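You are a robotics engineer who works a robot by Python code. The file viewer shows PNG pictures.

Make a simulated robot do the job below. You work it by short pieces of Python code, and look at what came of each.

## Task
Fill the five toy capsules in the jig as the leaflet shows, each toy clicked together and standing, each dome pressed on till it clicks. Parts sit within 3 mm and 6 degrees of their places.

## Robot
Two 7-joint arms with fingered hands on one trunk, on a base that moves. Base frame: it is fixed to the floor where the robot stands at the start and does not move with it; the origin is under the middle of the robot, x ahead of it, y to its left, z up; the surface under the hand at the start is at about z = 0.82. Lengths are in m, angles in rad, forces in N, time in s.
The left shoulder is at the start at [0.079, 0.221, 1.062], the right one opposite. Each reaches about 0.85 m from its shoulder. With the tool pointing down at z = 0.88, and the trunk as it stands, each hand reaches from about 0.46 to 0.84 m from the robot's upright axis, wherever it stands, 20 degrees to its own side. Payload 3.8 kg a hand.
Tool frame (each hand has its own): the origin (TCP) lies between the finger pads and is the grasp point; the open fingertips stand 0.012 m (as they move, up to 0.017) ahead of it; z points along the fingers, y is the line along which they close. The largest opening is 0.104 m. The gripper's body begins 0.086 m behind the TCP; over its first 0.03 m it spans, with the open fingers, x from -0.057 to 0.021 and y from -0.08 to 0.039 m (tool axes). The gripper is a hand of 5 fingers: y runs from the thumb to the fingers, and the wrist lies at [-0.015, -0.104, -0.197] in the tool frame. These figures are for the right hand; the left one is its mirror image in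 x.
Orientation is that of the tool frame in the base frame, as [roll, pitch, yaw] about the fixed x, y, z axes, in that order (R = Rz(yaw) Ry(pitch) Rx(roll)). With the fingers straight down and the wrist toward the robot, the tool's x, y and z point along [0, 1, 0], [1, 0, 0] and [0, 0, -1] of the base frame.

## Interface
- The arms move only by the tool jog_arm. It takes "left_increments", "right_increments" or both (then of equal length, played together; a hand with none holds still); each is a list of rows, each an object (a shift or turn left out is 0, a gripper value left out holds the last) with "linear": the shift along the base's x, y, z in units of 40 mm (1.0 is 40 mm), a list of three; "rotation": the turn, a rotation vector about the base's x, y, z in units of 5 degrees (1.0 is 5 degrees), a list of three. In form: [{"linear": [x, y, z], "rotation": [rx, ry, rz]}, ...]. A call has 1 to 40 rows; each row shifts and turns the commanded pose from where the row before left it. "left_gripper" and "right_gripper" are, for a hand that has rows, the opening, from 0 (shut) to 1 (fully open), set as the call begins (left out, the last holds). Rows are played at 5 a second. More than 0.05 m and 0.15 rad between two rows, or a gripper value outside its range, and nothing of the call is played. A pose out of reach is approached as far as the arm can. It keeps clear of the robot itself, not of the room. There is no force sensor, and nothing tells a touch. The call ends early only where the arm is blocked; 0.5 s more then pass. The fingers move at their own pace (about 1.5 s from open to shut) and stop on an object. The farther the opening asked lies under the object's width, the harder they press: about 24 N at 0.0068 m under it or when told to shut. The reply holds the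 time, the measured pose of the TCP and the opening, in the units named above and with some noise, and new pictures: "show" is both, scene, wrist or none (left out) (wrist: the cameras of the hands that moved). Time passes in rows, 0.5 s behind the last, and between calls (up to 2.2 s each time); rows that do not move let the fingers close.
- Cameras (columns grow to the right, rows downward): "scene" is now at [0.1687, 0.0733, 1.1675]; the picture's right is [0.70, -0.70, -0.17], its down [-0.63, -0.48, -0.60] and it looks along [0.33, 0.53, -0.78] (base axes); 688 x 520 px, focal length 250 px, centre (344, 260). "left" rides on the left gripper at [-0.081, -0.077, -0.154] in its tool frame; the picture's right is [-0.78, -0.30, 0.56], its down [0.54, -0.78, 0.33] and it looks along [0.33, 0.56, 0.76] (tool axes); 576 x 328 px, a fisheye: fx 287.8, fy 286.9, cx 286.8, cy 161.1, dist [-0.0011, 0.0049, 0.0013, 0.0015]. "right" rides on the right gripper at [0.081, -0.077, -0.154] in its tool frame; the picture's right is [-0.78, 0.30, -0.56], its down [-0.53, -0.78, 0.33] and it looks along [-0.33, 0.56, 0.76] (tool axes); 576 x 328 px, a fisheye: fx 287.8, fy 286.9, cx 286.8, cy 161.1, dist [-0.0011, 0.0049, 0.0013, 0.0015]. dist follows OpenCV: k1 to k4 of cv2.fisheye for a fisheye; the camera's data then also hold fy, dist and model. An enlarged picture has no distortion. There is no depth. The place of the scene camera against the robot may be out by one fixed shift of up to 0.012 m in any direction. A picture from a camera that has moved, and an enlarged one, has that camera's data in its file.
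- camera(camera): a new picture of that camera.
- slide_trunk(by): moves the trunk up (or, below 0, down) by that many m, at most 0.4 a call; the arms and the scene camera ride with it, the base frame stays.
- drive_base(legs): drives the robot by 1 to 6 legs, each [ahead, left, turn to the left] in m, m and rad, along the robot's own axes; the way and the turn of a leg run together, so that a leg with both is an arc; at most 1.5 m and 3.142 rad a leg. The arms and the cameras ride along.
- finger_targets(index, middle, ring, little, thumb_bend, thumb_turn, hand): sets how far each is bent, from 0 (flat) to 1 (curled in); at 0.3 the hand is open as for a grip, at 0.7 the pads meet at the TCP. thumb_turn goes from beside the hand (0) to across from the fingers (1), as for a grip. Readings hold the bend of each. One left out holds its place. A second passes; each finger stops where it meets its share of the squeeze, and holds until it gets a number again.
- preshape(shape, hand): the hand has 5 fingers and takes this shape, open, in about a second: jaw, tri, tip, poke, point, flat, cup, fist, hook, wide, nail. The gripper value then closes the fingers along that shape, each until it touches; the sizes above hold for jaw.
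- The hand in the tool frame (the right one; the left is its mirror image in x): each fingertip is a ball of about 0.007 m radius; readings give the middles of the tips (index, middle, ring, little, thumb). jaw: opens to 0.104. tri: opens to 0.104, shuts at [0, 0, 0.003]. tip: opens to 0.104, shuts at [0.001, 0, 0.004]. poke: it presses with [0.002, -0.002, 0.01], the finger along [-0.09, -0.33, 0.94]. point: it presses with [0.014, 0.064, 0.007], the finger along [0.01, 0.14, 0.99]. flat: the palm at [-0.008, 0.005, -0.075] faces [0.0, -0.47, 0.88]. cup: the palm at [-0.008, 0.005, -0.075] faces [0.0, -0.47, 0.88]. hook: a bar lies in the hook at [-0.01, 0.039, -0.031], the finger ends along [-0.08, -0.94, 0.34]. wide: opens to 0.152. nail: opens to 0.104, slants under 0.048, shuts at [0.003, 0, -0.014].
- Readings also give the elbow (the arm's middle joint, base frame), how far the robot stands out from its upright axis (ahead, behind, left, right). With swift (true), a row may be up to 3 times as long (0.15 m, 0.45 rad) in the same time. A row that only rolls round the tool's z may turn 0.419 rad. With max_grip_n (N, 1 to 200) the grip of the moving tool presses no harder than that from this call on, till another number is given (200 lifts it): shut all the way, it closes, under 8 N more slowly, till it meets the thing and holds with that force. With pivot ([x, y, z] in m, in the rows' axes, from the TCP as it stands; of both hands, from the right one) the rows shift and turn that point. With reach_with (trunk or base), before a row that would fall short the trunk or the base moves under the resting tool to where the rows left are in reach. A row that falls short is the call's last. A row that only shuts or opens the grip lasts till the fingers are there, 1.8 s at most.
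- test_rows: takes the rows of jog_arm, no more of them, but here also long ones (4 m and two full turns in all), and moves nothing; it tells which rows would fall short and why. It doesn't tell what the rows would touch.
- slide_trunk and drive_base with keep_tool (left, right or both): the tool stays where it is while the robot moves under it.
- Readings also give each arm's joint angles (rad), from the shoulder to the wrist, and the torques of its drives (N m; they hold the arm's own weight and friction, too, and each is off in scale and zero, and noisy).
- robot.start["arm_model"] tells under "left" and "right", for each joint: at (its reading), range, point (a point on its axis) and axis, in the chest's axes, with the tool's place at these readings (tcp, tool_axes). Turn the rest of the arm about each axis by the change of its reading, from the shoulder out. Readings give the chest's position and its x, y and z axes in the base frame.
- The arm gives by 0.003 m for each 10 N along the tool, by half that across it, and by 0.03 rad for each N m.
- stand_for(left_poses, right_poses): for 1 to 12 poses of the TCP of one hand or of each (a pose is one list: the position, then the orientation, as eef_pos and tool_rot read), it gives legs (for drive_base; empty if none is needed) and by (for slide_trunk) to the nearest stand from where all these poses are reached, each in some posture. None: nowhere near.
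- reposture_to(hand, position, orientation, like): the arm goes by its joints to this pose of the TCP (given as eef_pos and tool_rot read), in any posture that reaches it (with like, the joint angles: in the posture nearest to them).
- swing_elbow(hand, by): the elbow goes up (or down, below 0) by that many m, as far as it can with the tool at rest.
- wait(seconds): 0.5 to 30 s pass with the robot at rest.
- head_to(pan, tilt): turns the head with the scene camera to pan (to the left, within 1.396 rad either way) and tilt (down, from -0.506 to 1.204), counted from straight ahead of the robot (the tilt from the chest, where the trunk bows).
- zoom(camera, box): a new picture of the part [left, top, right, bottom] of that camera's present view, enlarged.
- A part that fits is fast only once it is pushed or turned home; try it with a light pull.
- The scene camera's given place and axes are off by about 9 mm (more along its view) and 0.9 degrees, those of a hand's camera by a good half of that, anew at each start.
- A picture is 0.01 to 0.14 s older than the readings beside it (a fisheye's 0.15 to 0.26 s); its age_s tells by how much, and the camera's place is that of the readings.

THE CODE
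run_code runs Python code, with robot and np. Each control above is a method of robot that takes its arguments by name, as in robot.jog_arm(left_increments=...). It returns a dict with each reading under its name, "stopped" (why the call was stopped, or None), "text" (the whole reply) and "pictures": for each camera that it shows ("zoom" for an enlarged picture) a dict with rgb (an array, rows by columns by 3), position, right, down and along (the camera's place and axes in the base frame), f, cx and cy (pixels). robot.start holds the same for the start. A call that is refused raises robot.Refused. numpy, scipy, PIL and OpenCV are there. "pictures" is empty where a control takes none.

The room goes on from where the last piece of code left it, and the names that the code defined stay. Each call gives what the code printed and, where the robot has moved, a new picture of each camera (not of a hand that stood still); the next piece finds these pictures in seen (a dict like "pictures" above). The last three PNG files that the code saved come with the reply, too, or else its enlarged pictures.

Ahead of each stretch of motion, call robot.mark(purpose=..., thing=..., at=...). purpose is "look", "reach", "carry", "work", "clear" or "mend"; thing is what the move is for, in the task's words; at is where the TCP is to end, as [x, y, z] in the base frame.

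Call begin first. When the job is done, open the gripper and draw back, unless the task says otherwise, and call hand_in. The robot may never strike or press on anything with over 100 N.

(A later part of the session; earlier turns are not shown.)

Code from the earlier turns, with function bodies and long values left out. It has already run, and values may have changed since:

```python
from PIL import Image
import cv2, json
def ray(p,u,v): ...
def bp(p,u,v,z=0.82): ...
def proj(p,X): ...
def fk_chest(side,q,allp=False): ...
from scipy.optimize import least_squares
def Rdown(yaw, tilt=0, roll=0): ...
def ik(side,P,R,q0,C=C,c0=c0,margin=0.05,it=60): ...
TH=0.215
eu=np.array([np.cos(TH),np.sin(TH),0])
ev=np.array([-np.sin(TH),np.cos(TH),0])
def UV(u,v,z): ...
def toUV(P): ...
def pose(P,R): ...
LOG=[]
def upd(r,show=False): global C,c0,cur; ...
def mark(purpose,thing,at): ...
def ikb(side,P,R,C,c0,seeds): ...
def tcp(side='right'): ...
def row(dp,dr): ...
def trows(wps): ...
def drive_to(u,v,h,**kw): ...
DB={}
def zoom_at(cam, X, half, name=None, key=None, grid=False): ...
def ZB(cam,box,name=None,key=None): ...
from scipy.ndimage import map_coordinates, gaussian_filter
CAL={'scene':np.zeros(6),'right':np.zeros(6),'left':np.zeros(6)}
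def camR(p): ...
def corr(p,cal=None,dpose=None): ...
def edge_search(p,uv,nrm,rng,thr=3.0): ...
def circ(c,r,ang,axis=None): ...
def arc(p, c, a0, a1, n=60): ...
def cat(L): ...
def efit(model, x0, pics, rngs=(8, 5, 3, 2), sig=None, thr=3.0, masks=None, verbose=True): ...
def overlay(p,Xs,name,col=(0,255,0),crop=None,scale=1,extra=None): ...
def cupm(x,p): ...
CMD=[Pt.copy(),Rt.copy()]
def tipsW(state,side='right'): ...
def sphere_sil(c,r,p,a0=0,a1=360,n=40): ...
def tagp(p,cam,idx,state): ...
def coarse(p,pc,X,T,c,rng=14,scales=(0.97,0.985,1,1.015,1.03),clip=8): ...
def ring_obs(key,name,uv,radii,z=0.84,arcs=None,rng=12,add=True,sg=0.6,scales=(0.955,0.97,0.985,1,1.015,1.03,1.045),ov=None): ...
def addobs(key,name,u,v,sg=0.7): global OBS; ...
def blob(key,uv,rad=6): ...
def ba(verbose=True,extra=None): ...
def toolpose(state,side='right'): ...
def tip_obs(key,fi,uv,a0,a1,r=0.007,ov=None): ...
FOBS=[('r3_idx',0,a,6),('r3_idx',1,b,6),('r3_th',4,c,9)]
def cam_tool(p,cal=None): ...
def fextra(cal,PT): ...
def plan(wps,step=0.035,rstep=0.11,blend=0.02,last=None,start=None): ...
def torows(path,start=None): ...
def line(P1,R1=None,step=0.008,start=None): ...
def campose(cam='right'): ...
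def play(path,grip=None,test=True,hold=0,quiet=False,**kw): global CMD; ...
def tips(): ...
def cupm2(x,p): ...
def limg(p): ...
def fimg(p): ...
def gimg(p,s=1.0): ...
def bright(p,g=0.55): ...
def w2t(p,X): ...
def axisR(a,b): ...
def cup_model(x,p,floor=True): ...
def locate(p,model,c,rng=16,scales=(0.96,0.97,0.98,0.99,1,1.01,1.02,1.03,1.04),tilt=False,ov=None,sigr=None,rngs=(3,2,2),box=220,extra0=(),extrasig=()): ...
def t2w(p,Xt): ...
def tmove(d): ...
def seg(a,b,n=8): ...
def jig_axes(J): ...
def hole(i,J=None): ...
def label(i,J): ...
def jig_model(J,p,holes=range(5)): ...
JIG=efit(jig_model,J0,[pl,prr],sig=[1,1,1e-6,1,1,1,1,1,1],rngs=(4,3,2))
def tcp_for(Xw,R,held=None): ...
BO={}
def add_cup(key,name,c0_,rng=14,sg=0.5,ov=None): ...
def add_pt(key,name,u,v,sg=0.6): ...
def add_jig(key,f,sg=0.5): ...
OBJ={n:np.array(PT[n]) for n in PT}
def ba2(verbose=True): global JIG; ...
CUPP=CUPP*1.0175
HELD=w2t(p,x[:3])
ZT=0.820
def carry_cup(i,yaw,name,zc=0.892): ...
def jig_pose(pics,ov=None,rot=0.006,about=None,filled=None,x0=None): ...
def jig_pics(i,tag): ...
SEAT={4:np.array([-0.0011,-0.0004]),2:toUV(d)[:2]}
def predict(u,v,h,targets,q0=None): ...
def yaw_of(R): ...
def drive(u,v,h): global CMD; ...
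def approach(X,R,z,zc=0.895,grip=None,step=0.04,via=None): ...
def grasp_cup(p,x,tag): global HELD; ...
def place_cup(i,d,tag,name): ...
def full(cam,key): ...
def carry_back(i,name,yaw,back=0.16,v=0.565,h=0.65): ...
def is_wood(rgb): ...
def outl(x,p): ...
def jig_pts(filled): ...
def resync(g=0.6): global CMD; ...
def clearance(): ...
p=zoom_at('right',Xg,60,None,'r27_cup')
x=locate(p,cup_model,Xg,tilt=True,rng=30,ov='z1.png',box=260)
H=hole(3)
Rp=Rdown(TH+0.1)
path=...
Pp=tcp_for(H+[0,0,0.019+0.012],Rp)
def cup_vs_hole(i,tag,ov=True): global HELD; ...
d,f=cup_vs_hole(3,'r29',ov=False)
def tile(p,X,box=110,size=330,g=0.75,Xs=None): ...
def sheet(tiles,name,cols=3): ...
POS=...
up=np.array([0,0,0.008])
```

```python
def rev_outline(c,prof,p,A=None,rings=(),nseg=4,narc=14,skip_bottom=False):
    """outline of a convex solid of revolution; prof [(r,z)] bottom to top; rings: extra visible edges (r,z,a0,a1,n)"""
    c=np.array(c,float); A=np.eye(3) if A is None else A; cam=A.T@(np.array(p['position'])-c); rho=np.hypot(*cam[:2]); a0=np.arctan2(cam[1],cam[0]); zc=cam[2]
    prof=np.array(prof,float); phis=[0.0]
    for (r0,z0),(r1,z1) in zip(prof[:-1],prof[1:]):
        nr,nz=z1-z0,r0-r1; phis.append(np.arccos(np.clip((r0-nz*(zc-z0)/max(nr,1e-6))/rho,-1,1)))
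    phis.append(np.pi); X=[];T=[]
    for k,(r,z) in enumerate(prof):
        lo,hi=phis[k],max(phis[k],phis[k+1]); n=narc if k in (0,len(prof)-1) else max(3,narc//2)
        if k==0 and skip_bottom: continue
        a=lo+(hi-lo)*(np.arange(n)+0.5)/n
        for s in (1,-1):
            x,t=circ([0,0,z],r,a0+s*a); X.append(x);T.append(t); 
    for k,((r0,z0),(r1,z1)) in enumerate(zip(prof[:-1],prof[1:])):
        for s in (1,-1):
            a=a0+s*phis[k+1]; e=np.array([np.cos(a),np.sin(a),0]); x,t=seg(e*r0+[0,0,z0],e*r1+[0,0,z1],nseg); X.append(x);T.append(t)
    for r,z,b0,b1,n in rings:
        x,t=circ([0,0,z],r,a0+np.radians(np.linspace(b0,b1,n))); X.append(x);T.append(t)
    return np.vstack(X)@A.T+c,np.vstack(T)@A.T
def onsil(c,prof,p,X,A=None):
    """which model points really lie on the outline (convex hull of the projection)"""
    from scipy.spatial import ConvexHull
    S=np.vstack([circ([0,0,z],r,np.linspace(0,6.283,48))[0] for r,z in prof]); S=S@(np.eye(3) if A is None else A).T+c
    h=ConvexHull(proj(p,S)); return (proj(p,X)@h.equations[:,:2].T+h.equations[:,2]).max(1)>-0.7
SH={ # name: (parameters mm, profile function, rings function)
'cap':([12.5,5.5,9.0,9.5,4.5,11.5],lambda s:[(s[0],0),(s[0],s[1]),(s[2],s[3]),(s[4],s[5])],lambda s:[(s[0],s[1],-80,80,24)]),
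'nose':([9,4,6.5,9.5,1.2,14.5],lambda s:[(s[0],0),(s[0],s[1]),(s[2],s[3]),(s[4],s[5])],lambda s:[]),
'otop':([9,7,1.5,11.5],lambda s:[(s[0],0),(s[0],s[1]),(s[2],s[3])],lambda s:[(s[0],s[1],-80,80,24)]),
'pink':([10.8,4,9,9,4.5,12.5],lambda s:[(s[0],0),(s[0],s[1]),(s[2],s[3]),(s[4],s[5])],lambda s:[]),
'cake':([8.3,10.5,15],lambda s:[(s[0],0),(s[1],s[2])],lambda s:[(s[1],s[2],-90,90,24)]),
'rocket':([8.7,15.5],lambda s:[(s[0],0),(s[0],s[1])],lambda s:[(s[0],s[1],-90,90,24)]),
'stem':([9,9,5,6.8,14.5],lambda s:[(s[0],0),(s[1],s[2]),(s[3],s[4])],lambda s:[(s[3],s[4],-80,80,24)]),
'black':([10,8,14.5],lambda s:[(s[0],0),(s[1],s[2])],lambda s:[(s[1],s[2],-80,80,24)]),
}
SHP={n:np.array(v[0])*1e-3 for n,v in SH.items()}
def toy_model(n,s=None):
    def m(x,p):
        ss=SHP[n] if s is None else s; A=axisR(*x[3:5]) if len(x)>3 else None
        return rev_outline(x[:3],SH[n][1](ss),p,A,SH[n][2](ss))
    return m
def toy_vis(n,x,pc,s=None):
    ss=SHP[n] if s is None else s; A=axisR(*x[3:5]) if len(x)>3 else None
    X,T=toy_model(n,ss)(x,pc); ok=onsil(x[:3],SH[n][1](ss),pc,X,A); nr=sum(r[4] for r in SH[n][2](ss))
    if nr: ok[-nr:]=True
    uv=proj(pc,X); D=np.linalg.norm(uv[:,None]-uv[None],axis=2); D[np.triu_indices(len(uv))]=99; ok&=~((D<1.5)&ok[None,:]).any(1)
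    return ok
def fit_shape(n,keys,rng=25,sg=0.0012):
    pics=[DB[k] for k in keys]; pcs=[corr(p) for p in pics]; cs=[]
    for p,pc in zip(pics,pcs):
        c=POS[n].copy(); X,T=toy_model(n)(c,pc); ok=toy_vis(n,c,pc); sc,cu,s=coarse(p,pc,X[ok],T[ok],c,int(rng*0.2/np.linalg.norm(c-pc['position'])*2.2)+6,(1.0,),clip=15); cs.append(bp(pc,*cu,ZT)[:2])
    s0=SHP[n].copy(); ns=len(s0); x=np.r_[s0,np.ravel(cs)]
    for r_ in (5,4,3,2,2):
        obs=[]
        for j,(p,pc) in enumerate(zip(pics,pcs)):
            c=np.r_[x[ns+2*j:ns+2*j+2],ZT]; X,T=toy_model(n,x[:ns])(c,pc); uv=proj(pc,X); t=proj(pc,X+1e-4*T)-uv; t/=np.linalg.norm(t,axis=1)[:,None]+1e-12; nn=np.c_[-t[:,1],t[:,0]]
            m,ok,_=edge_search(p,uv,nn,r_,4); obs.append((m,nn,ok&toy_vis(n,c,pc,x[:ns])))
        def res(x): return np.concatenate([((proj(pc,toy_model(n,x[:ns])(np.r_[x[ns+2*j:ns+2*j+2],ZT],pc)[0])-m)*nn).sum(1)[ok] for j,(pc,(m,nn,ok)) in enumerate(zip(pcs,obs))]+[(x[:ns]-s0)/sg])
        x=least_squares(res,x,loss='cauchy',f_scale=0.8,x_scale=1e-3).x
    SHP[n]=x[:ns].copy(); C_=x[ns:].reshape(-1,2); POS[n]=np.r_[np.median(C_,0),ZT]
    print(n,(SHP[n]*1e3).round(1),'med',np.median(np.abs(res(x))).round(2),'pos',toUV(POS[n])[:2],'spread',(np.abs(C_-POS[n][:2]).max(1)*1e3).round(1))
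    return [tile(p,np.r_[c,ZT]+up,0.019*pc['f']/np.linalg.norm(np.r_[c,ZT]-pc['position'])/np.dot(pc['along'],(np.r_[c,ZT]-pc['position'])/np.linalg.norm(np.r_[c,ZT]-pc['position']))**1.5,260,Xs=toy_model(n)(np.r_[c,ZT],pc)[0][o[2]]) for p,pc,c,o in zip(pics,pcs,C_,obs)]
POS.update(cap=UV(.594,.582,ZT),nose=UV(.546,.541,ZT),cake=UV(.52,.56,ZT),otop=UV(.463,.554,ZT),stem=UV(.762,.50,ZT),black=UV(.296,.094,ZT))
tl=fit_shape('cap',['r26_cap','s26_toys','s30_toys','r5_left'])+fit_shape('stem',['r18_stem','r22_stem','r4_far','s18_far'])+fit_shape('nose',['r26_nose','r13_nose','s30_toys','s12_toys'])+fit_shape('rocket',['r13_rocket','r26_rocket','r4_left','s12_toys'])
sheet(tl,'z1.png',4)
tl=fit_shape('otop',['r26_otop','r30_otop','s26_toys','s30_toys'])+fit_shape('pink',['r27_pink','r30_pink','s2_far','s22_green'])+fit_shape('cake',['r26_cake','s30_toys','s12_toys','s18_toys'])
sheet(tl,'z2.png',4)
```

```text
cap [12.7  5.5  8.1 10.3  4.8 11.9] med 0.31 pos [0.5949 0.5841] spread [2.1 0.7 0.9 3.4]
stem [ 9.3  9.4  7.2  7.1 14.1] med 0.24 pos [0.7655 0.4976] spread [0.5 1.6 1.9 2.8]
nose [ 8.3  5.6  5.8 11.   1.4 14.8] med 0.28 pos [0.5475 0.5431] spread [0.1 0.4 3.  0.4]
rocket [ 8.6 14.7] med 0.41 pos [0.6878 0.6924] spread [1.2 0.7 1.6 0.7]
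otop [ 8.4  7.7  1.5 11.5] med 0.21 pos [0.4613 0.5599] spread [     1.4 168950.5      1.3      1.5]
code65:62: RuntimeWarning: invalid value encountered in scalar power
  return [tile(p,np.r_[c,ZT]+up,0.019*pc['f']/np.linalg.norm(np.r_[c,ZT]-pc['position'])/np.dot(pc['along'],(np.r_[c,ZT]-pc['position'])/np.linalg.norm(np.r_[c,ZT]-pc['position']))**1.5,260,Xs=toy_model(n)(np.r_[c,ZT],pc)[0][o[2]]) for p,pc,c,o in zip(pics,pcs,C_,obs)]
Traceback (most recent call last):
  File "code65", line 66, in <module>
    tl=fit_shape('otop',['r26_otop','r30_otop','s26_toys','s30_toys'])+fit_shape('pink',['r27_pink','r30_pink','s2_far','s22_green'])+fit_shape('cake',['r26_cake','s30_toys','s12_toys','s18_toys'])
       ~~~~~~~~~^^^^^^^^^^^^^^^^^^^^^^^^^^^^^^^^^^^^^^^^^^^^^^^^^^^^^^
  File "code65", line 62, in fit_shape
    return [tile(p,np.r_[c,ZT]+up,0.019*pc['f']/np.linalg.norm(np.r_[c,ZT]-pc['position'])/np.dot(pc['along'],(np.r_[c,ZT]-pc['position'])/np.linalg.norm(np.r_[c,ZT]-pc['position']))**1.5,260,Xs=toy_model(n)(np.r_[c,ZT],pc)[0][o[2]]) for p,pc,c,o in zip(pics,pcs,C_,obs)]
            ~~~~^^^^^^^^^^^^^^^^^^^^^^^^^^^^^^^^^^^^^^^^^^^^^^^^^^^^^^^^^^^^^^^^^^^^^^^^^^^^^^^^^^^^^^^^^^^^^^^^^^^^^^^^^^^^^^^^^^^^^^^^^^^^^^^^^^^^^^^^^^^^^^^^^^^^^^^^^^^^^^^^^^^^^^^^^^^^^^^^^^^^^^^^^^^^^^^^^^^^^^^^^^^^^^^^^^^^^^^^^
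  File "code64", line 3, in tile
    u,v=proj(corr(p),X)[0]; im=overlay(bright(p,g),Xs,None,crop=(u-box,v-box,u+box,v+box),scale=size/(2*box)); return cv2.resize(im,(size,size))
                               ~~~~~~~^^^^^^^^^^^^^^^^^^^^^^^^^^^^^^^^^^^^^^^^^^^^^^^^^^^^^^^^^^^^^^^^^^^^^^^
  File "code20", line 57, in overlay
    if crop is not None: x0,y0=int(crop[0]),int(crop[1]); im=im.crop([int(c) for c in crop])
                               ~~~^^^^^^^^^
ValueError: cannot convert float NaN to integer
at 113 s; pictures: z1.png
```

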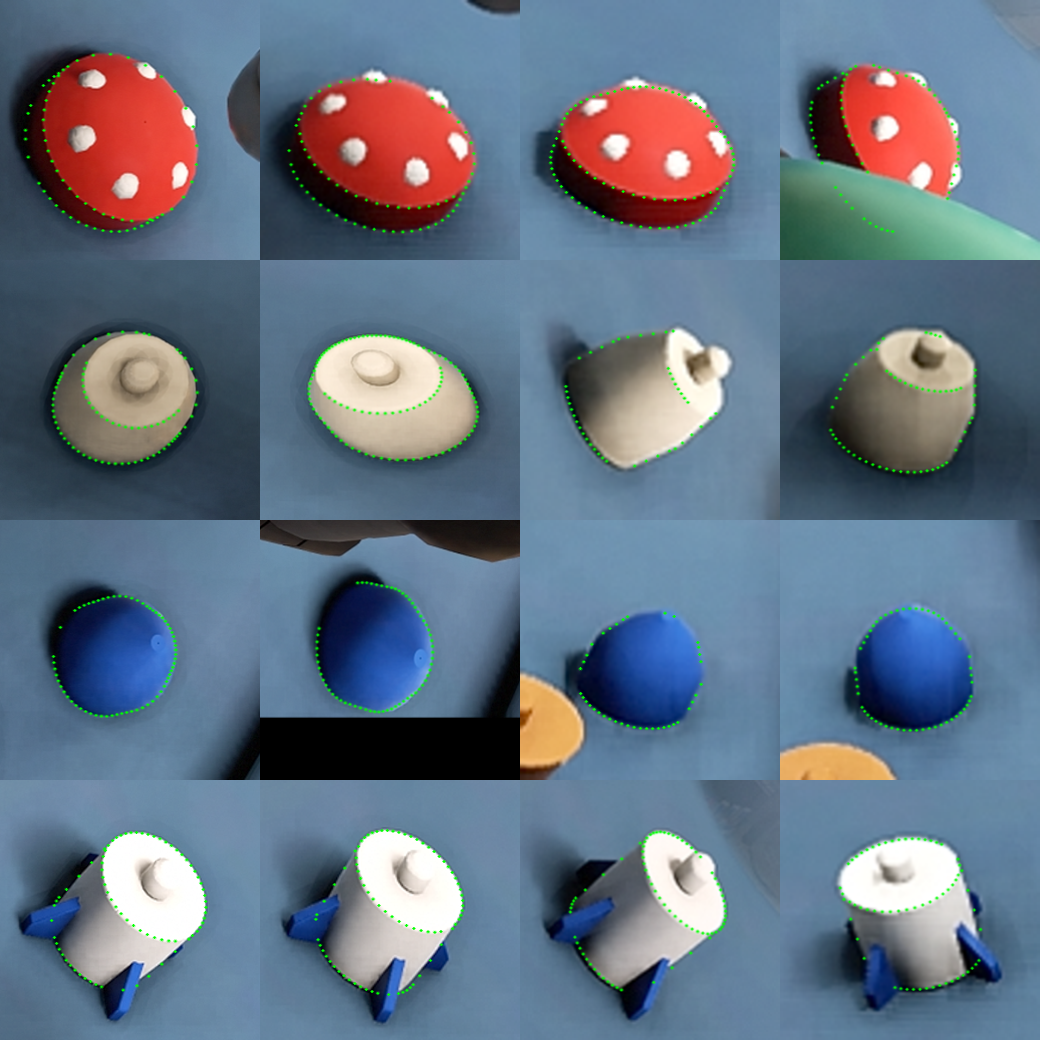

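```python
SHP['otop']=np.array([8.4,7.7,1.5,11.5])*1e-3
tl=fit_shape('otop',['r26_otop','s26_toys','s30_toys','s12_toys'])+fit_shape('pink',['r27_pink','r30_pink','s2_far','s22_green'])+fit_shape('cake',['r26_cake','s30_toys','s12_toys','s18_toys'])
sheet(tl,'z2.png',4)
from scipy import ndimage as ndi
def dots(p,c,zd=0.0095):
    pc=corr(p); im=p['rgb'].astype(float); m=(im.min(2)>0.62*im.max(2))&(im[...,0]>=im[...,2]*0.95)&(im.max(2)>90)
    lab,n=ndi.label(ndi.binary_opening(m,iterations=2)); out=[]
    for i in range(1,n+1):
        yy,xx=np.nonzero(lab==i); X=bp(pc,xx.mean()+.5,yy.mean()+.5,c[2]+zd)-c
        if 0.006<np.hypot(*X[:2])<0.012 and 40<len(yy)<900: out.append(X[:2])
    out=np.array(out); a=np.arctan2(out[:,1],out[:,0])-JIG[3]; return np.degrees(np.angle(np.exp(6j*a).mean())/6),len(out)
x=locate(DB['r26_cap'],toy_model('cap'),POS['cap'],scales=(1,),sigr=0.001); print('dots',dots(DB['r26_cap'],x[:3]))
p=DB['r13_rocket']; pc=corr(p); x=locate(p,toy_model('rocket'),POS['rocket'],scales=(1,),sigr=0.001)
u,v=proj(pc,x[:3]+up)[0]; Image.fromarray(p['rgb']).crop((int(u)-100,int(v)-100,int(u)+100,int(v)+100)).resize((800,800),Image.BICUBIC).save('z1.png'); print(int(u)-100,int(v)-100,x)
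```

```text
otop [ 8.4  7.7  1.5 11.5] med 0.2 pos [0.4622 0.5597] spread [1.3 1.3 1.5 1.6]
pink [10.6  6.6  8.3 11.4  4.9 13.4] med 0.18 pos [0.7667 0.2548] spread [1.9 2.4 2.5 1.9]
cake [ 7.4 10.4 16. ] med 0.17 pos [0.5136 0.564 ] spread [1.2 1.6 1.4 1.2]
score 0.76 in 86/132 uv [0.5947 0.582  0.8223] tool [ 2.8 69.7 73.3]
dots (np.float64(27.330038815354545), 6)
score 0.90 in 62/88 uv [0.6872 0.6914 0.8195] tool [ 36.9 120.4  48.7]
180 239 [0.5239 0.8221 0.8195]
at 113 s; pictures: z2.png, z1.png
```

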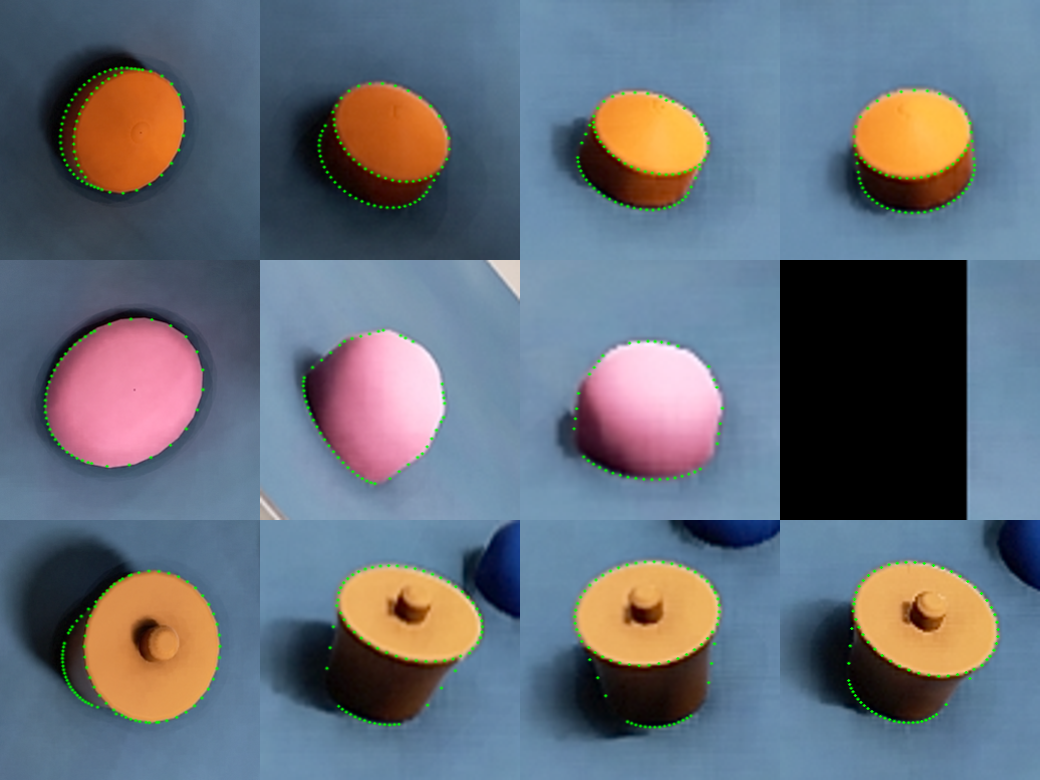

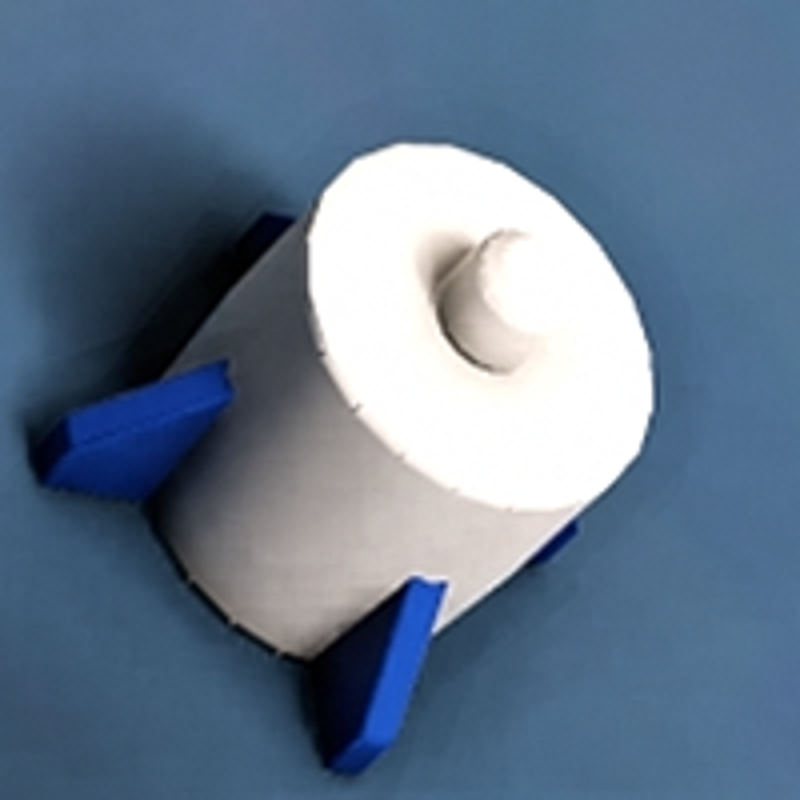

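```python
POS['rocket']=np.r_[x[:2],ZT]
for uv in ((38,478),(345,770)):
    e=bp(pc,180+uv[0]/4,239+uv[1]/4,x[2])-x[:3]; print('fin',np.degrees(np.arctan2(e[1],e[0])-JIG[3])%90,np.hypot(*e[:2]))
SHP['cake'][2]=0.0155
resync(1.0)
X=POS['cap']; mark('reach','mushroom cap',[X[0],X[1],0.832])
play(plan([(CMD[0]+[0,0,0.028],CMD[1]),(UV(0.37,0.38,0.897),Rdown(TH+0.2))],step=0.03),quiet=True)
upd(robot.preshape(shape='tip',hand='right')); tips(); print(cur['right_fingertips'])
drive(-0.02,0.57,0.66); resync(1.0)
approach(X,Rdown(TH+0.3),0.852,grip=0.040); tips(); print(cur['right_fingertips'])
p=zoom_at('right',X+up,48,None,'r31_cap'); x=locate(p,toy_model('cap'),X,rng=24,scales=(1,),sigr=0.002,ov='z1.png',box=200)
zoom_at('scene',X+2*up,43,'z2.png','s31_cap');
```

```text
fin 56.350402622321695 0.014010758060791797
fin 47.4838146755755 0.013688200263857387
tips [[0.8, 55.3, 4.2], [-9.0, -3.3, -45.5], [-0.4, -58.7, 2.4]] bend [0.32, 0.92, 0.95, 0.96, 0.34, 0.98]
[[0.0008, 0.0553, 0.0042], [-0.009, -0.0033, -0.0455], [-0.0253, -0.0068, -0.0549], [-0.0362, -0.0084, -0.0619], [-0.0004, -0.0587, 0.0024]]
base uv [-0.0236  0.5708] head 0.666 tcp [0.5314 0.3566 0.8972]
t 117.2 z 0.8972 chest [-0.1435, 0.5486, 1.1956] elbow [0.21   0.1383 1.2537]
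t 119.5 cmd [0.5949 0.5841 0.852 ] rd-cmd [ 3.6 -0.2 -1.1] cam-cmd [ 3.1 -1.6 -0.3] rot [ 3.  0. -8.] [ 2.  1. -8.] w 0.04
tips [[0.3, 27.2, 3.9], [-8.4, -4.2, -47.1], [1.0, -27.5, 2.9]] bend [0.54, 0.93, 0.95, 0.96, 0.55, 1.0]
[[0.0003, 0.0272, 0.0039], [-0.0084, -0.0042, -0.0471], [-0.0253, -0.0068, -0.0549], [-0.0362, -0.0084, -0.0619], [0.001, -0.0275, 0.0029]]
score 0.67 in 46/132 uv [0.5971 0.5816 0.8195] tool [-0.7 -1.2 32.2]
at 120 s; pictures: scene, right, left, z1.png, z2.png
```

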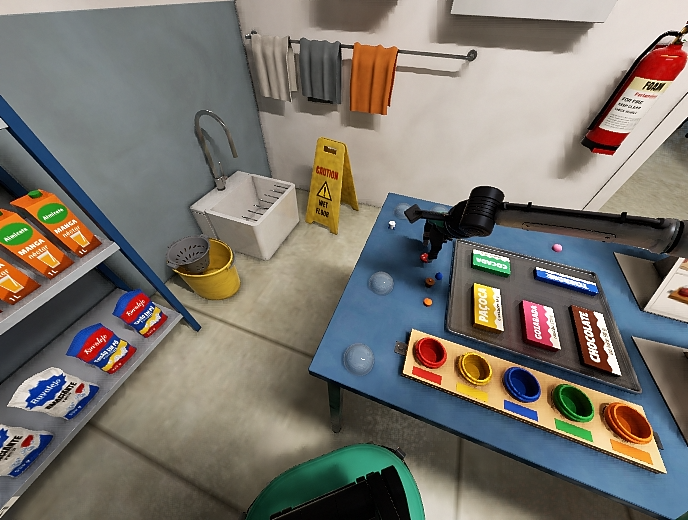

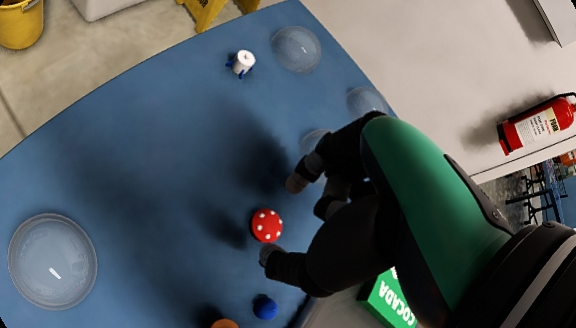

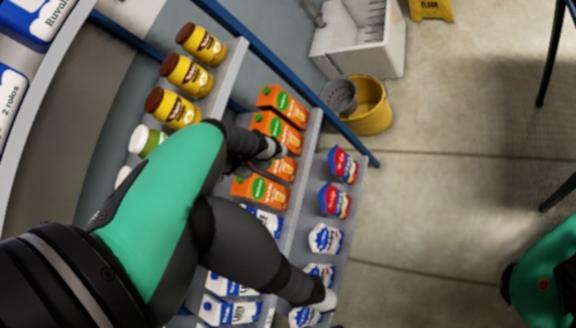

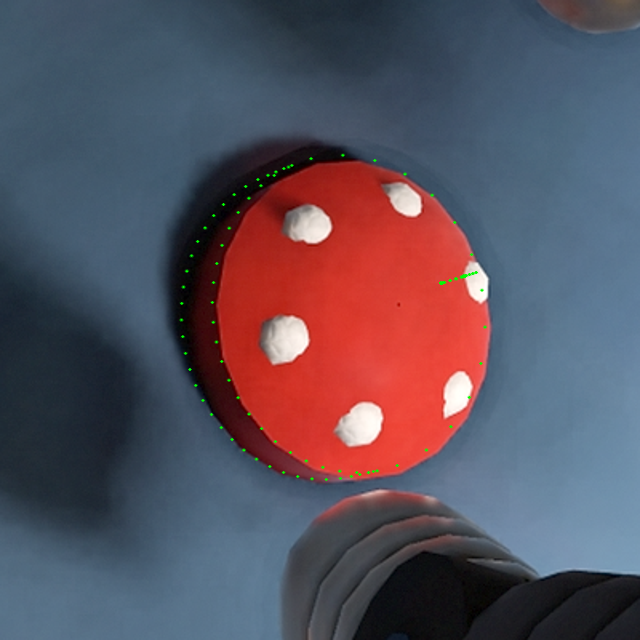

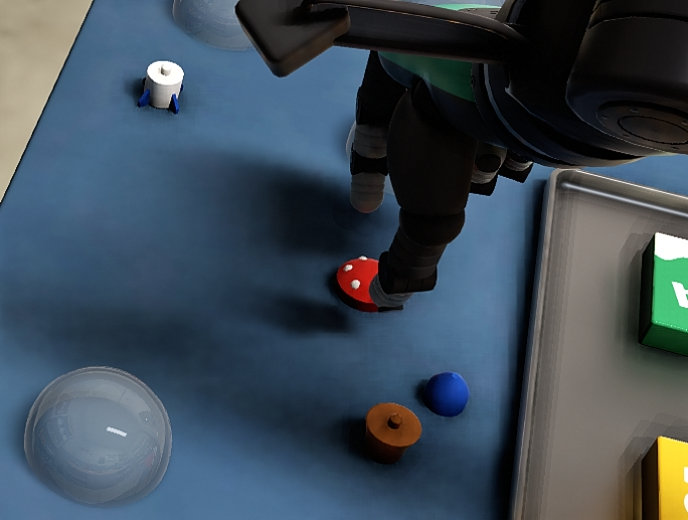

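```python
def rings_model(rings):
    def m(x,p):
        c=np.array(x[:3]); A=axisR(*x[3:5]) if len(x)>3 else np.eye(3)
        R_=rings(x[5:]) if callable(rings) else rings
        return cat([circ(c+A[:,2]*z,r,arc(p,c,a0,a1,n),A) for r,z,a0,a1,n in R_])
    return m
p=DB['r31_cap']; pc=corr(p)
m=rings_model(lambda s:[(s[0],0.0055,0,354,72),(s[0],0.0055-s[1],-75,75,24)])
x=locate(p,m,x[:3],rng=8,scales=(0.98,1,1.02),sigr=0.0003,ov='z1.png',box=200,extra0=(0.0127,0.0055),extrasig=(1,1))
u,v=proj(pc,x[:3])[0]
def apex(p,c,h,rad=7):
    pc=corr(p); u,v=proj(pc,np.array(c)+[0,0,h])[0]; g=p['rgb'].astype(float).max(2); d=gaussian_filter(g,2.0)-gaussian_filter(g,0.6)
    w=d[int(v)-rad:int(v)+rad+1,int(u)-rad:int(u)+rad+1]; j,i=np.unravel_index(w.argmax(),w.shape); return int(u)-rad+i+0.5,int(v)-rad+j+0.5,w.max()
a_=apex(p,x[:3],0.012,12); o,d=ray(pc,*a_[:2]); t=np.dot((x[:3]-o)[:2],d[:2])/np.dot(d[:2],d[:2]); print(a_,(o+t*d-x[:3])*1e3)
ZB('right',[262,145,342,215],None,'r31_idx'); ZB('right',[235,225,305,295],None,'r31_th')
for k,fi,a0,a1,rr in (('r31_idx',0,30,210,0.007),('r31_th',4,165,290,0.008)):
    pc=corr(DB[k]); uv=tip_obs(k,fi,proj(pc,t2w(DB[k],cur['right_fingertips'][fi]))[0],a0,a1,r=rr,ov='z%d.png'%(fi+2)); FOBS.append((k,fi,uv,6 if fi<4 else 9))
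print(fextra(CAL['right'],None).round(1))
```

```text
score 0.98 in 84/96 uv [0.5969 0.581  0.8196] tool [-1.3 -1.5 32.1] extra [0.0127 0.0042]
(np.float64(336.5), np.float64(290.5), np.float64(34.066020885098226)) [-0.0127 -0.0351 11.9729]
fit n 43 med 0.32 in1px 0.93
r31_idx 0 [235.6617 320.0557] pred [226.0261 304.4962] r 0.006893831773382923
fit n 11 med 0.28 in1px 0.73
r31_th 4 [305.0167 316.966 ] pred [282.1744 212.3636] r 0.014979498808602408
[ -0.5   0.   -0.   -0.2   1.   -0.7  -1.1   0.    0.4  -0.1   0.8   0.6   0.3  -0.8  -1.1 -10. ]
at 120 s; pictures: z1.png, z2.png, z6.png
```

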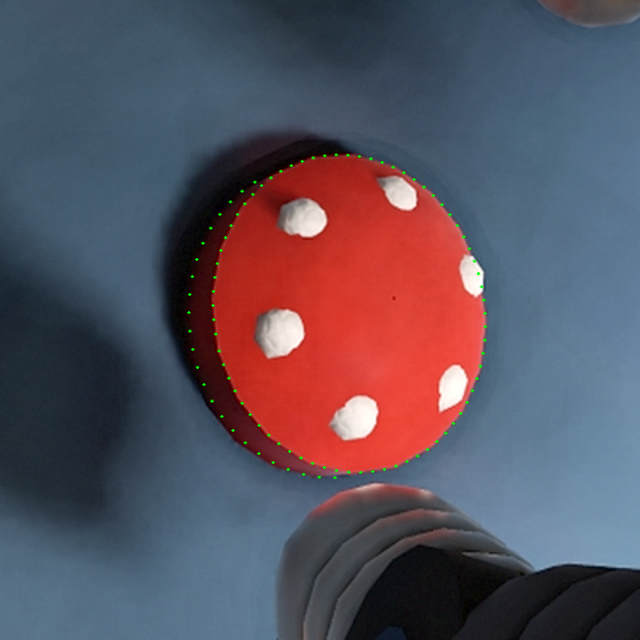

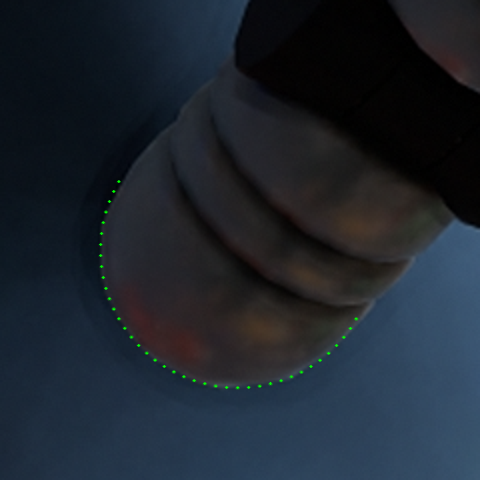

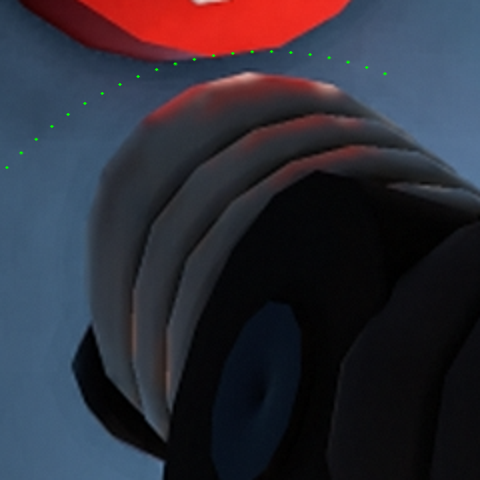

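```python
FOBS=FOBS[:-1]
TOP={'cap':dict(r=0.0127,hb=0.0044,h=0.0109)}
cap_model=rings_model([(0.0127,0.0044,0,354,72),(0.0127,0.0,-75,75,24)])
x=locate(p,cap_model,x[:3]+[0,0,0.0011],rng=6,scales=(1,),sigr=0.0005)
PINCH=np.array([0.0003,-0.0003,0.0093])
resync(1.0)
d=x[:3]-t2w(p,PINCH); print(toUV(d))
P1=CMD[0]+np.r_[d[:2],-0.007]; P2=CMD[0]+d+[0,0,0.003]
path=[(P1,CMD[1])]; path+=line(P2,start=path[-1],step=0.007)
play(path,grip=0.032,hold=3); tips()
p=zoom_at('right',X+up,48,None,'r32_cap'); x=locate(p,cap_model,t2w(p,PINCH+[0,0,0.003]),rng=24,scales=(0.99,1,1.01),sigr=0.003,ov='z1.png',box=200)
zoom_at('scene',X+2*up,43,'z2.png','s32_cap'); print(cur['right_joint torques'])
```

```text
score 0.99 in 81/96 uv [0.5971 0.5809 0.8204] tool [-1.5 -1.4 31.3]
[-0.0006 -0.0019 -0.022 ]
t 120.8 cmd [0.5977 0.5813 0.8323] rd-cmd [-2.3  0.3  0.8] cam-cmd [-1.4  0.3  1. ] rot [ 4.  1. -7.] [ 4. -1. -8.] w 0.0295
tips [[-0.1, 23.7, 4.9], [-8.4, -4.2, -47.1], [-0.4, -24.6, 3.0]] bend [0.56, 0.93, 0.95, 0.96, 0.59, 1.0]
score 0.97 in 76/96 uv [0.5971 0.5808 0.8227] tool [-1.   0.4 10.6]
[9.87, 6.75, 7.79, -0.11, -0.62, 0.44, 0.01]
at 121 s; pictures: scene, right, z1.png, z2.png
```

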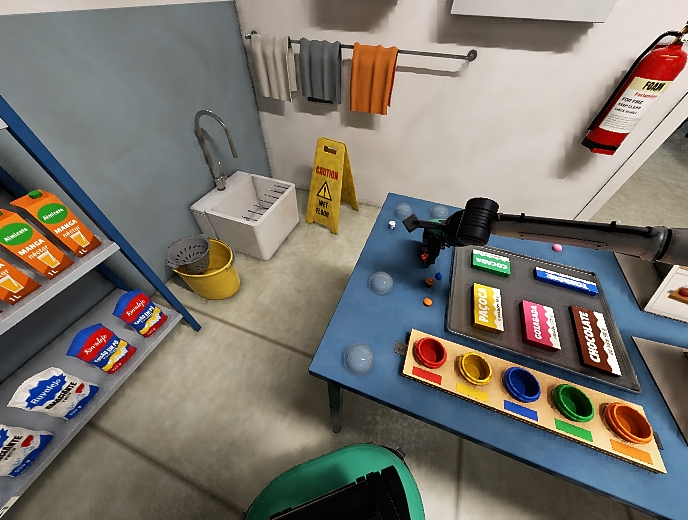

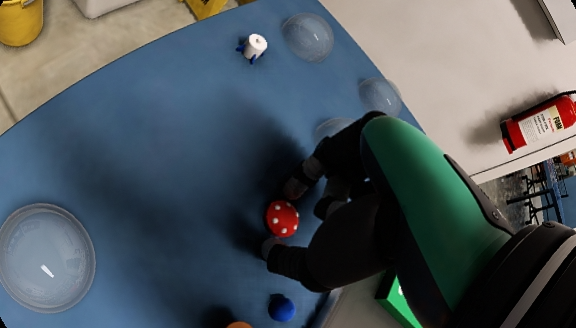

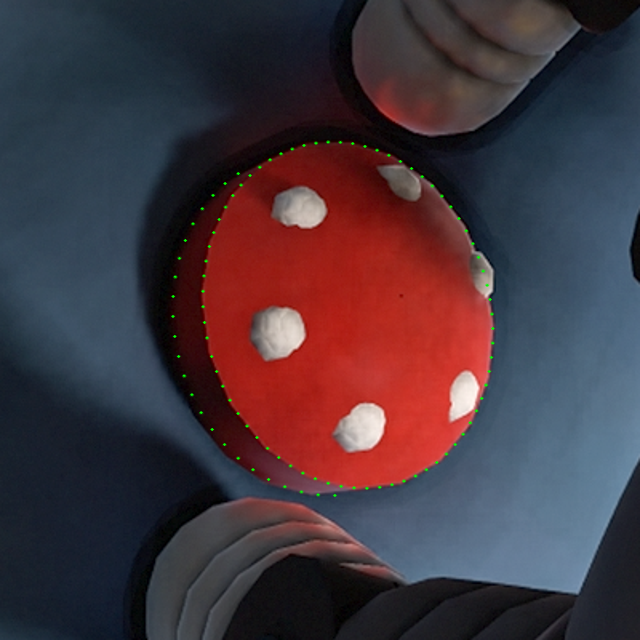

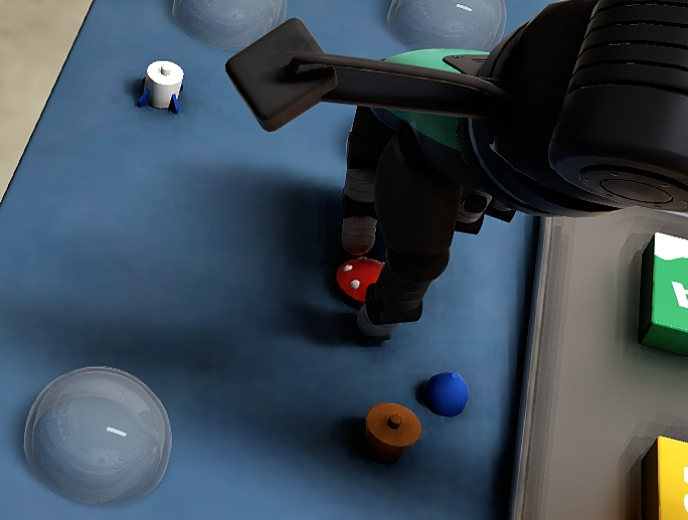

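```python
def jac(state):
    Cs=np.array(state['chest axes']).T; p,r_,pts,axs=fk_chest('right',state['right_joint angles'],True)
    return np.r_[np.cross(axs,p-pts).T,axs.T],Cs
def force(ref,state=None):
    state=state or cur; J,Cs=jac(state); dt=np.array(state['right_joint torques'])-np.array(ref['right_joint torques'])
    sg=np.array([.7,.5,.45,.3,.12,.1,.03]); A=(J[:3].T@Cs.T)/sg[:,None]
    F=np.linalg.solve(A.T@A+np.diag([.15,.15,0.001]),A.T@(-dt/sg)); print('dtau',dt.round(2),'force on hand N',toUV(F).round(1)); return F
def zbest(): return (tcp()[0][2]+campose()[0][2])/2
def on_plane(p,x,z):
    pc=corr(p); o=pc['position']; d=x[:3]-o; return o+d*(z-o[2])/d[2]
ref=LOG[-1]; p32=p; x32=x
xc=on_plane(p,x,0.8205); print(w2t(p,xc)*1e3)
d=xc-t2w(p,PINCH); 
P1=CMD[0]+np.r_[d[:2],-0.001]
play([(P1,CMD[1]),(P1-[0,0,0.0015],CMD[1]),(P1-[0,0,0.003],CMD[1])],hold=2); tips(); force(ref)
p=zoom_at('right',X+up,48,None,'r33_cap'); x=locate(p,cap_model,t2w(p,PINCH),rng=24,scales=(0.99,1,1.01),sigr=0.003,ov='z1.png',box=200)
zoom_at('scene',X+2*up,43,'z2.png','s33_cap');
```

```text
[-2.1189  1.3929 12.8016]
t 122.1 cmd [0.6    0.5795 0.8283] rd-cmd [-4.   0.3  3.2] cam-cmd [-1.5  0.1  3.9] rot [ 5.  1. -7.] [ 4. -1. -7.] w 0.0359
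tips [[-0.1, 23.4, 2.7], [-8.4, -4.2, -47.1], [-0.4, -24.6, 3.0]] bend [0.58, 0.93, 0.95, 0.96, 0.56, 1.0]
dtau [-2.4  -0.67 -2.23 -0.19  0.19 -0.1   0.  ] force on hand N [-0.8 -0.8  5.6]
score 0.97 in 77/96 uv [0.5979 0.5805 0.8224] tool [ 1.  -0.4  9.8]
at 122 s; pictures: scene, right, z1.png, z2.png
```

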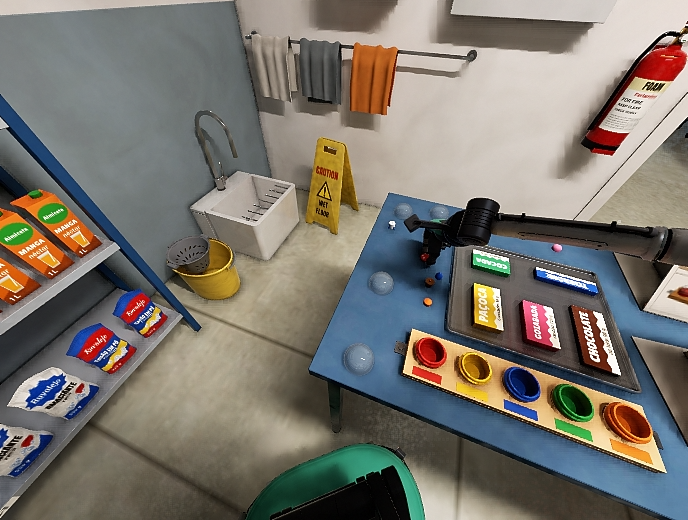

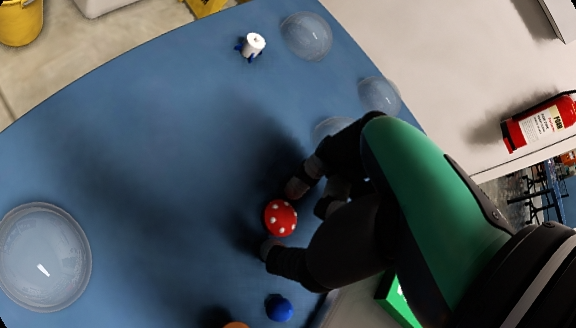

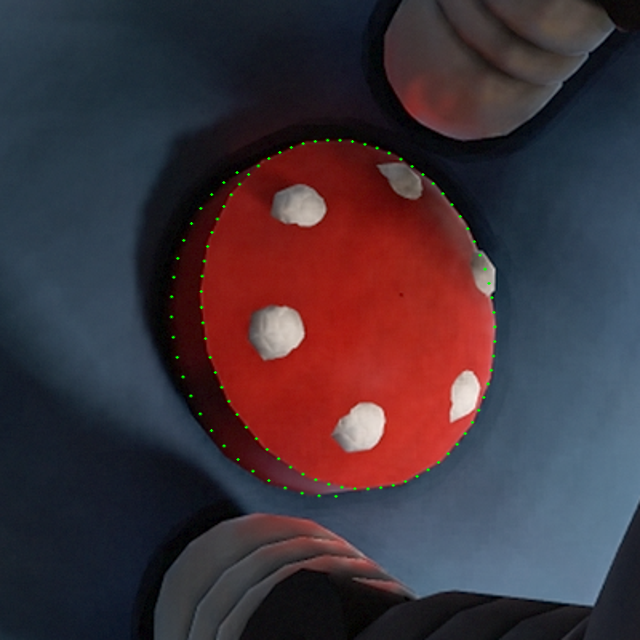

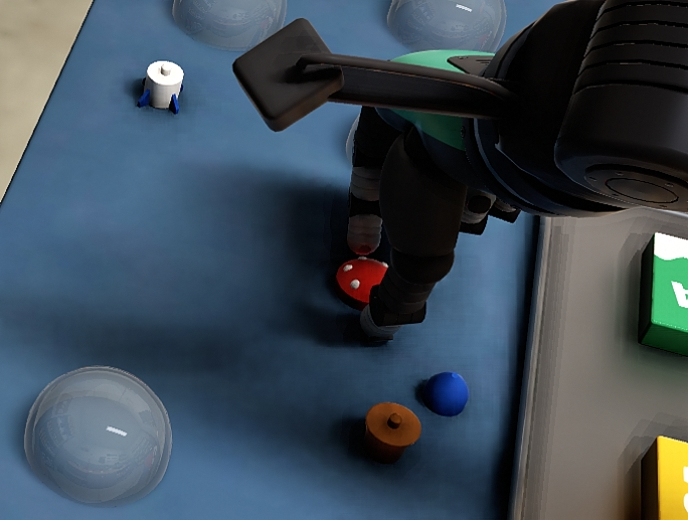

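```python
play([(CMD[0]+[0,0,0.0008],CMD[1])],grip=0.0,hold=6,max_grip_n=5); tips(); force(ref)
p=zoom_at('right',X+up,48,None,'r34_cap'); x=locate(p,cap_model,t2w(p,PINCH),rng=24,scales=(0.99,1,1.01),sigr=0.003,ov='z1.png',box=200,tilt=True)
zoom_at('scene',X+2*up,43,'z2.png','s34_cap');
```

```text
t 123.6 cmd [0.6    0.5795 0.8291] rd-cmd [-2.9  0.7  1.7] cam-cmd [-4.5 -0.4  1.1] rot [ 4.  1. -7.] [ 1. -2. -5.] w 0.0271
tips [[-0.4, 17.2, 3.0], [-7.7, -1.6, -56.9], [-0.1, -17.7, 1.9]] bend [0.63, 1.0, 1.0, 1.0, 0.6, 1.0]
dtau [-1.36 -0.35 -1.37  0.03  0.27 -0.12 -0.03] force on hand N [0.5 0.  2.8]
score 0.88 in 74/96 uv [0.5949 0.5795 0.8203] tool [ 0.5 -0.5  9.8] tilt deg [-0.3 -0.3]
at 124 s; pictures: scene, right, z1.png, z2.png
```

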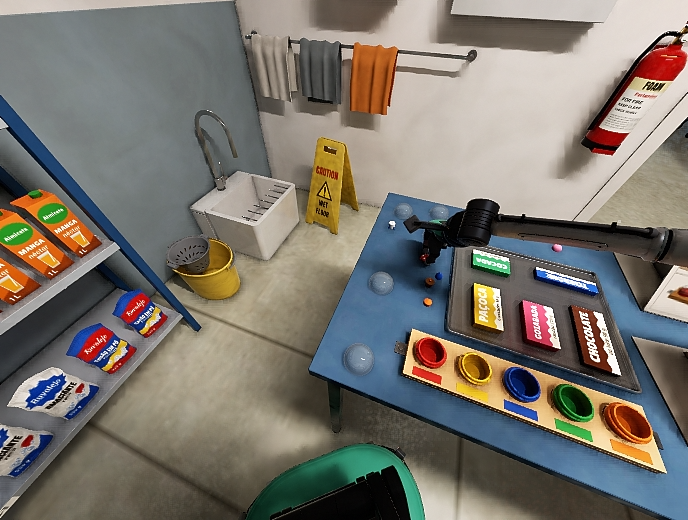

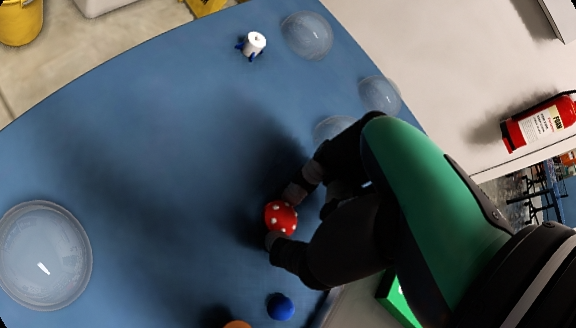

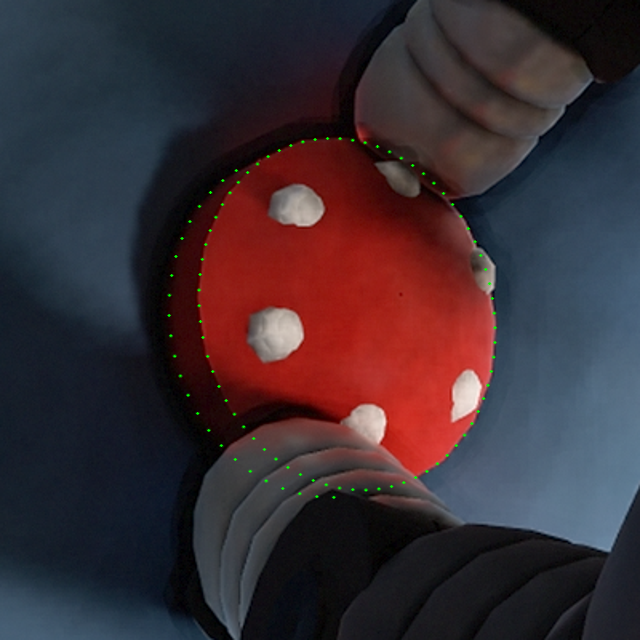

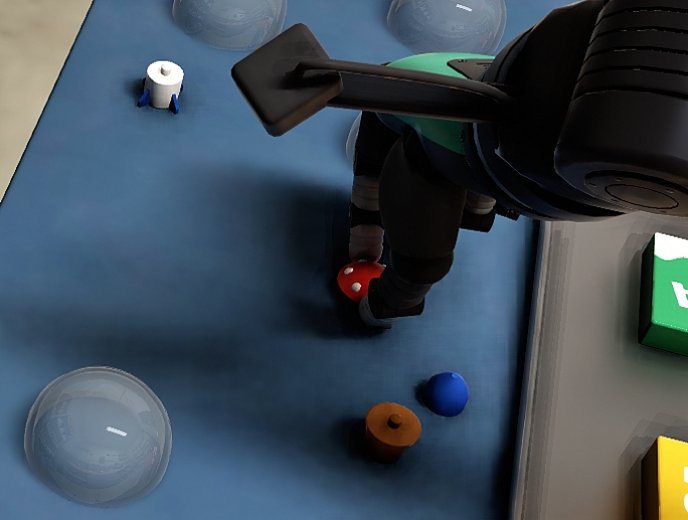

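```python
mark('carry','mushroom cap',POS['stem']+[0,0,0.025])
play([(CMD[0]+[0,0,0.004],CMD[1]),(CMD[0]+[0,0,0.008],CMD[1])],hold=2); tips()
p=zoom_at('right',t2w(p,PINCH)+up,48,None,'r35_cap'); x=locate(p,cap_model,t2w(p,PINCH),rng=40,scales=(0.97,0.98,0.99,1,1.01),sigr=0.003,ov='z1.png',box=200,tilt=True)
zoom_at('scene',X+2*up,43,'z2.png','s35_cap');
```

```text
t 125.0 cmd [0.6    0.5795 0.8371] rd-cmd [-2.1  0.9 -0.3] cam-cmd [-2.4 -0.9  0.3] rot [ 4.  1. -7.] [ 1. -0. -7.] w 0.0178
tips [[0.8, 14.6, 3.6], [-9.0, -3.9, -49.0], [-0.2, -12.8, 2.3]] bend [0.65, 0.94, 0.96, 0.97, 0.64, 1.0]
score 0.76 in 67/96 uv [0.598  0.5793 0.8209] tool [ 0.6  0.6 16.5] tilt deg [-0.3 -0.7]
at 125 s; pictures: scene, right, z1.png, z2.png
```

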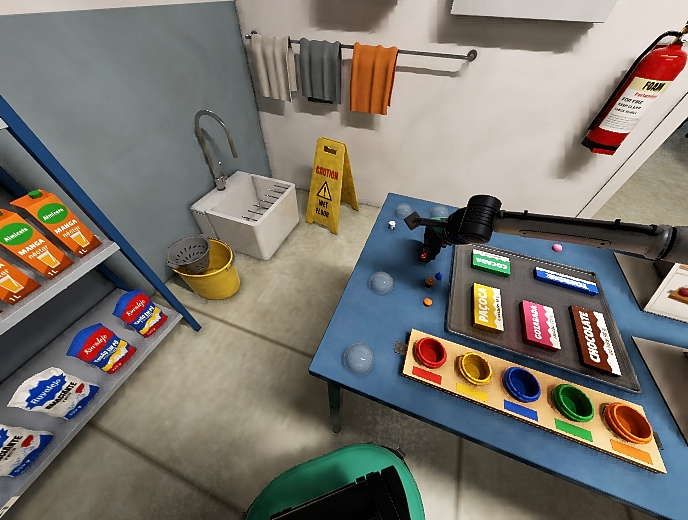

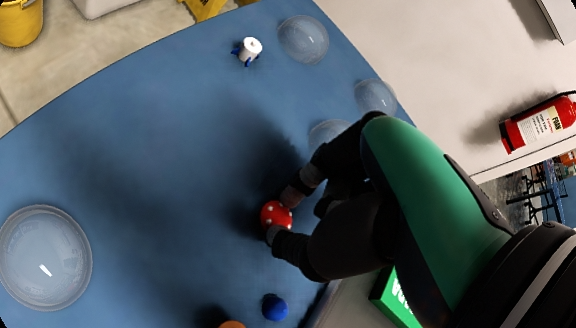

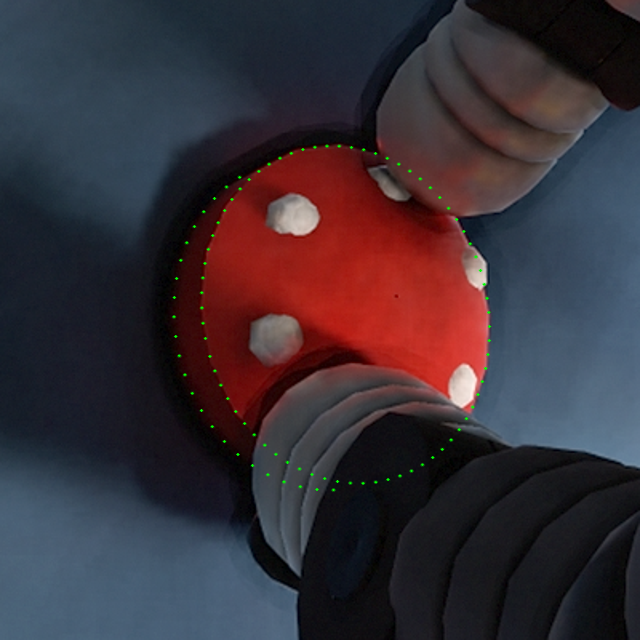

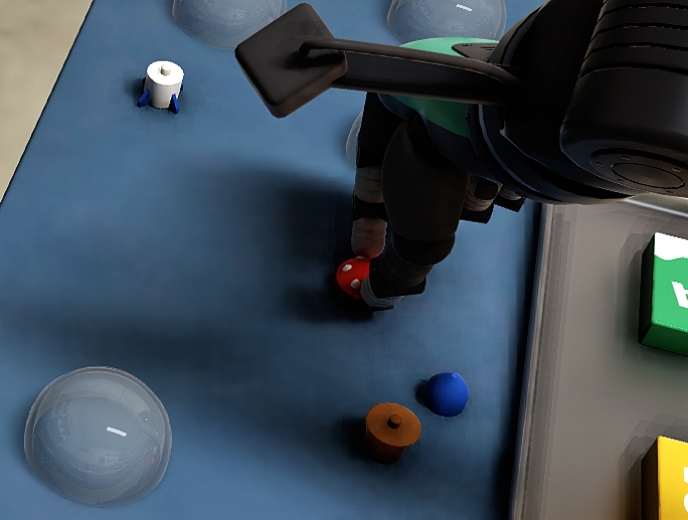

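```python
mark('mend','mushroom cap',POS['cap']+[0,0,0.01])
play(plan([(CMD[0]+[0,0,0.028],CMD[1])],step=0.02),grip=0.04)
upd(robot.preshape(shape='nail',hand='right')); tips()
play([(CMD[0]-[0,0,0.005],CMD[1]),(CMD[0]-[0,0,0.01],CMD[1])],grip=0.036,hold=5,max_grip_n=200); tips(); print(cur['right_fingertips'])
ZB('right',[235,150,365,300],'z1.png','r36_nail')
zoom_at('scene',tcp()[0],43,'z2.png','s36_nail');
```

```text
t 126.3 cmd [0.6    0.5795 0.8651] rd-cmd [-2.9  1.4  1.2] cam-cmd [-2.9  1.5  0. ] rot [ 4.  1. -7.] [ 4.  1. -8.] w 0.0367
tips [[-0.8, 57.6, 3.1], [-8.0, -3.2, -47.2], [1.6, -59.5, 1.4]] bend [0.31, 0.93, 0.95, 0.96, 0.32, 1.0]
t 129.0 cmd [0.6    0.5795 0.8551] rd-cmd [-3.5  2.   0.8] cam-cmd [-2.8 -0.7  0.7] rot [ 4.  1. -7.] [ 3. -1. -7.] w 0.0335
tips [[2.1, 22.8, -13.1], [-7.5, -4.0, -48.0], [1.3, -23.6, -15.5]] bend [0.7, 0.93, 0.96, 0.96, 0.49, 1.0]
[[0.0021, 0.0228, -0.0131], [-0.0075, -0.004, -0.048], [-0.025, -0.0074, -0.0558], [-0.036, -0.0073, -0.0626], [0.0013, -0.0236, -0.0155]]
at 129 s; pictures: scene, right, z1.png, z2.png
```

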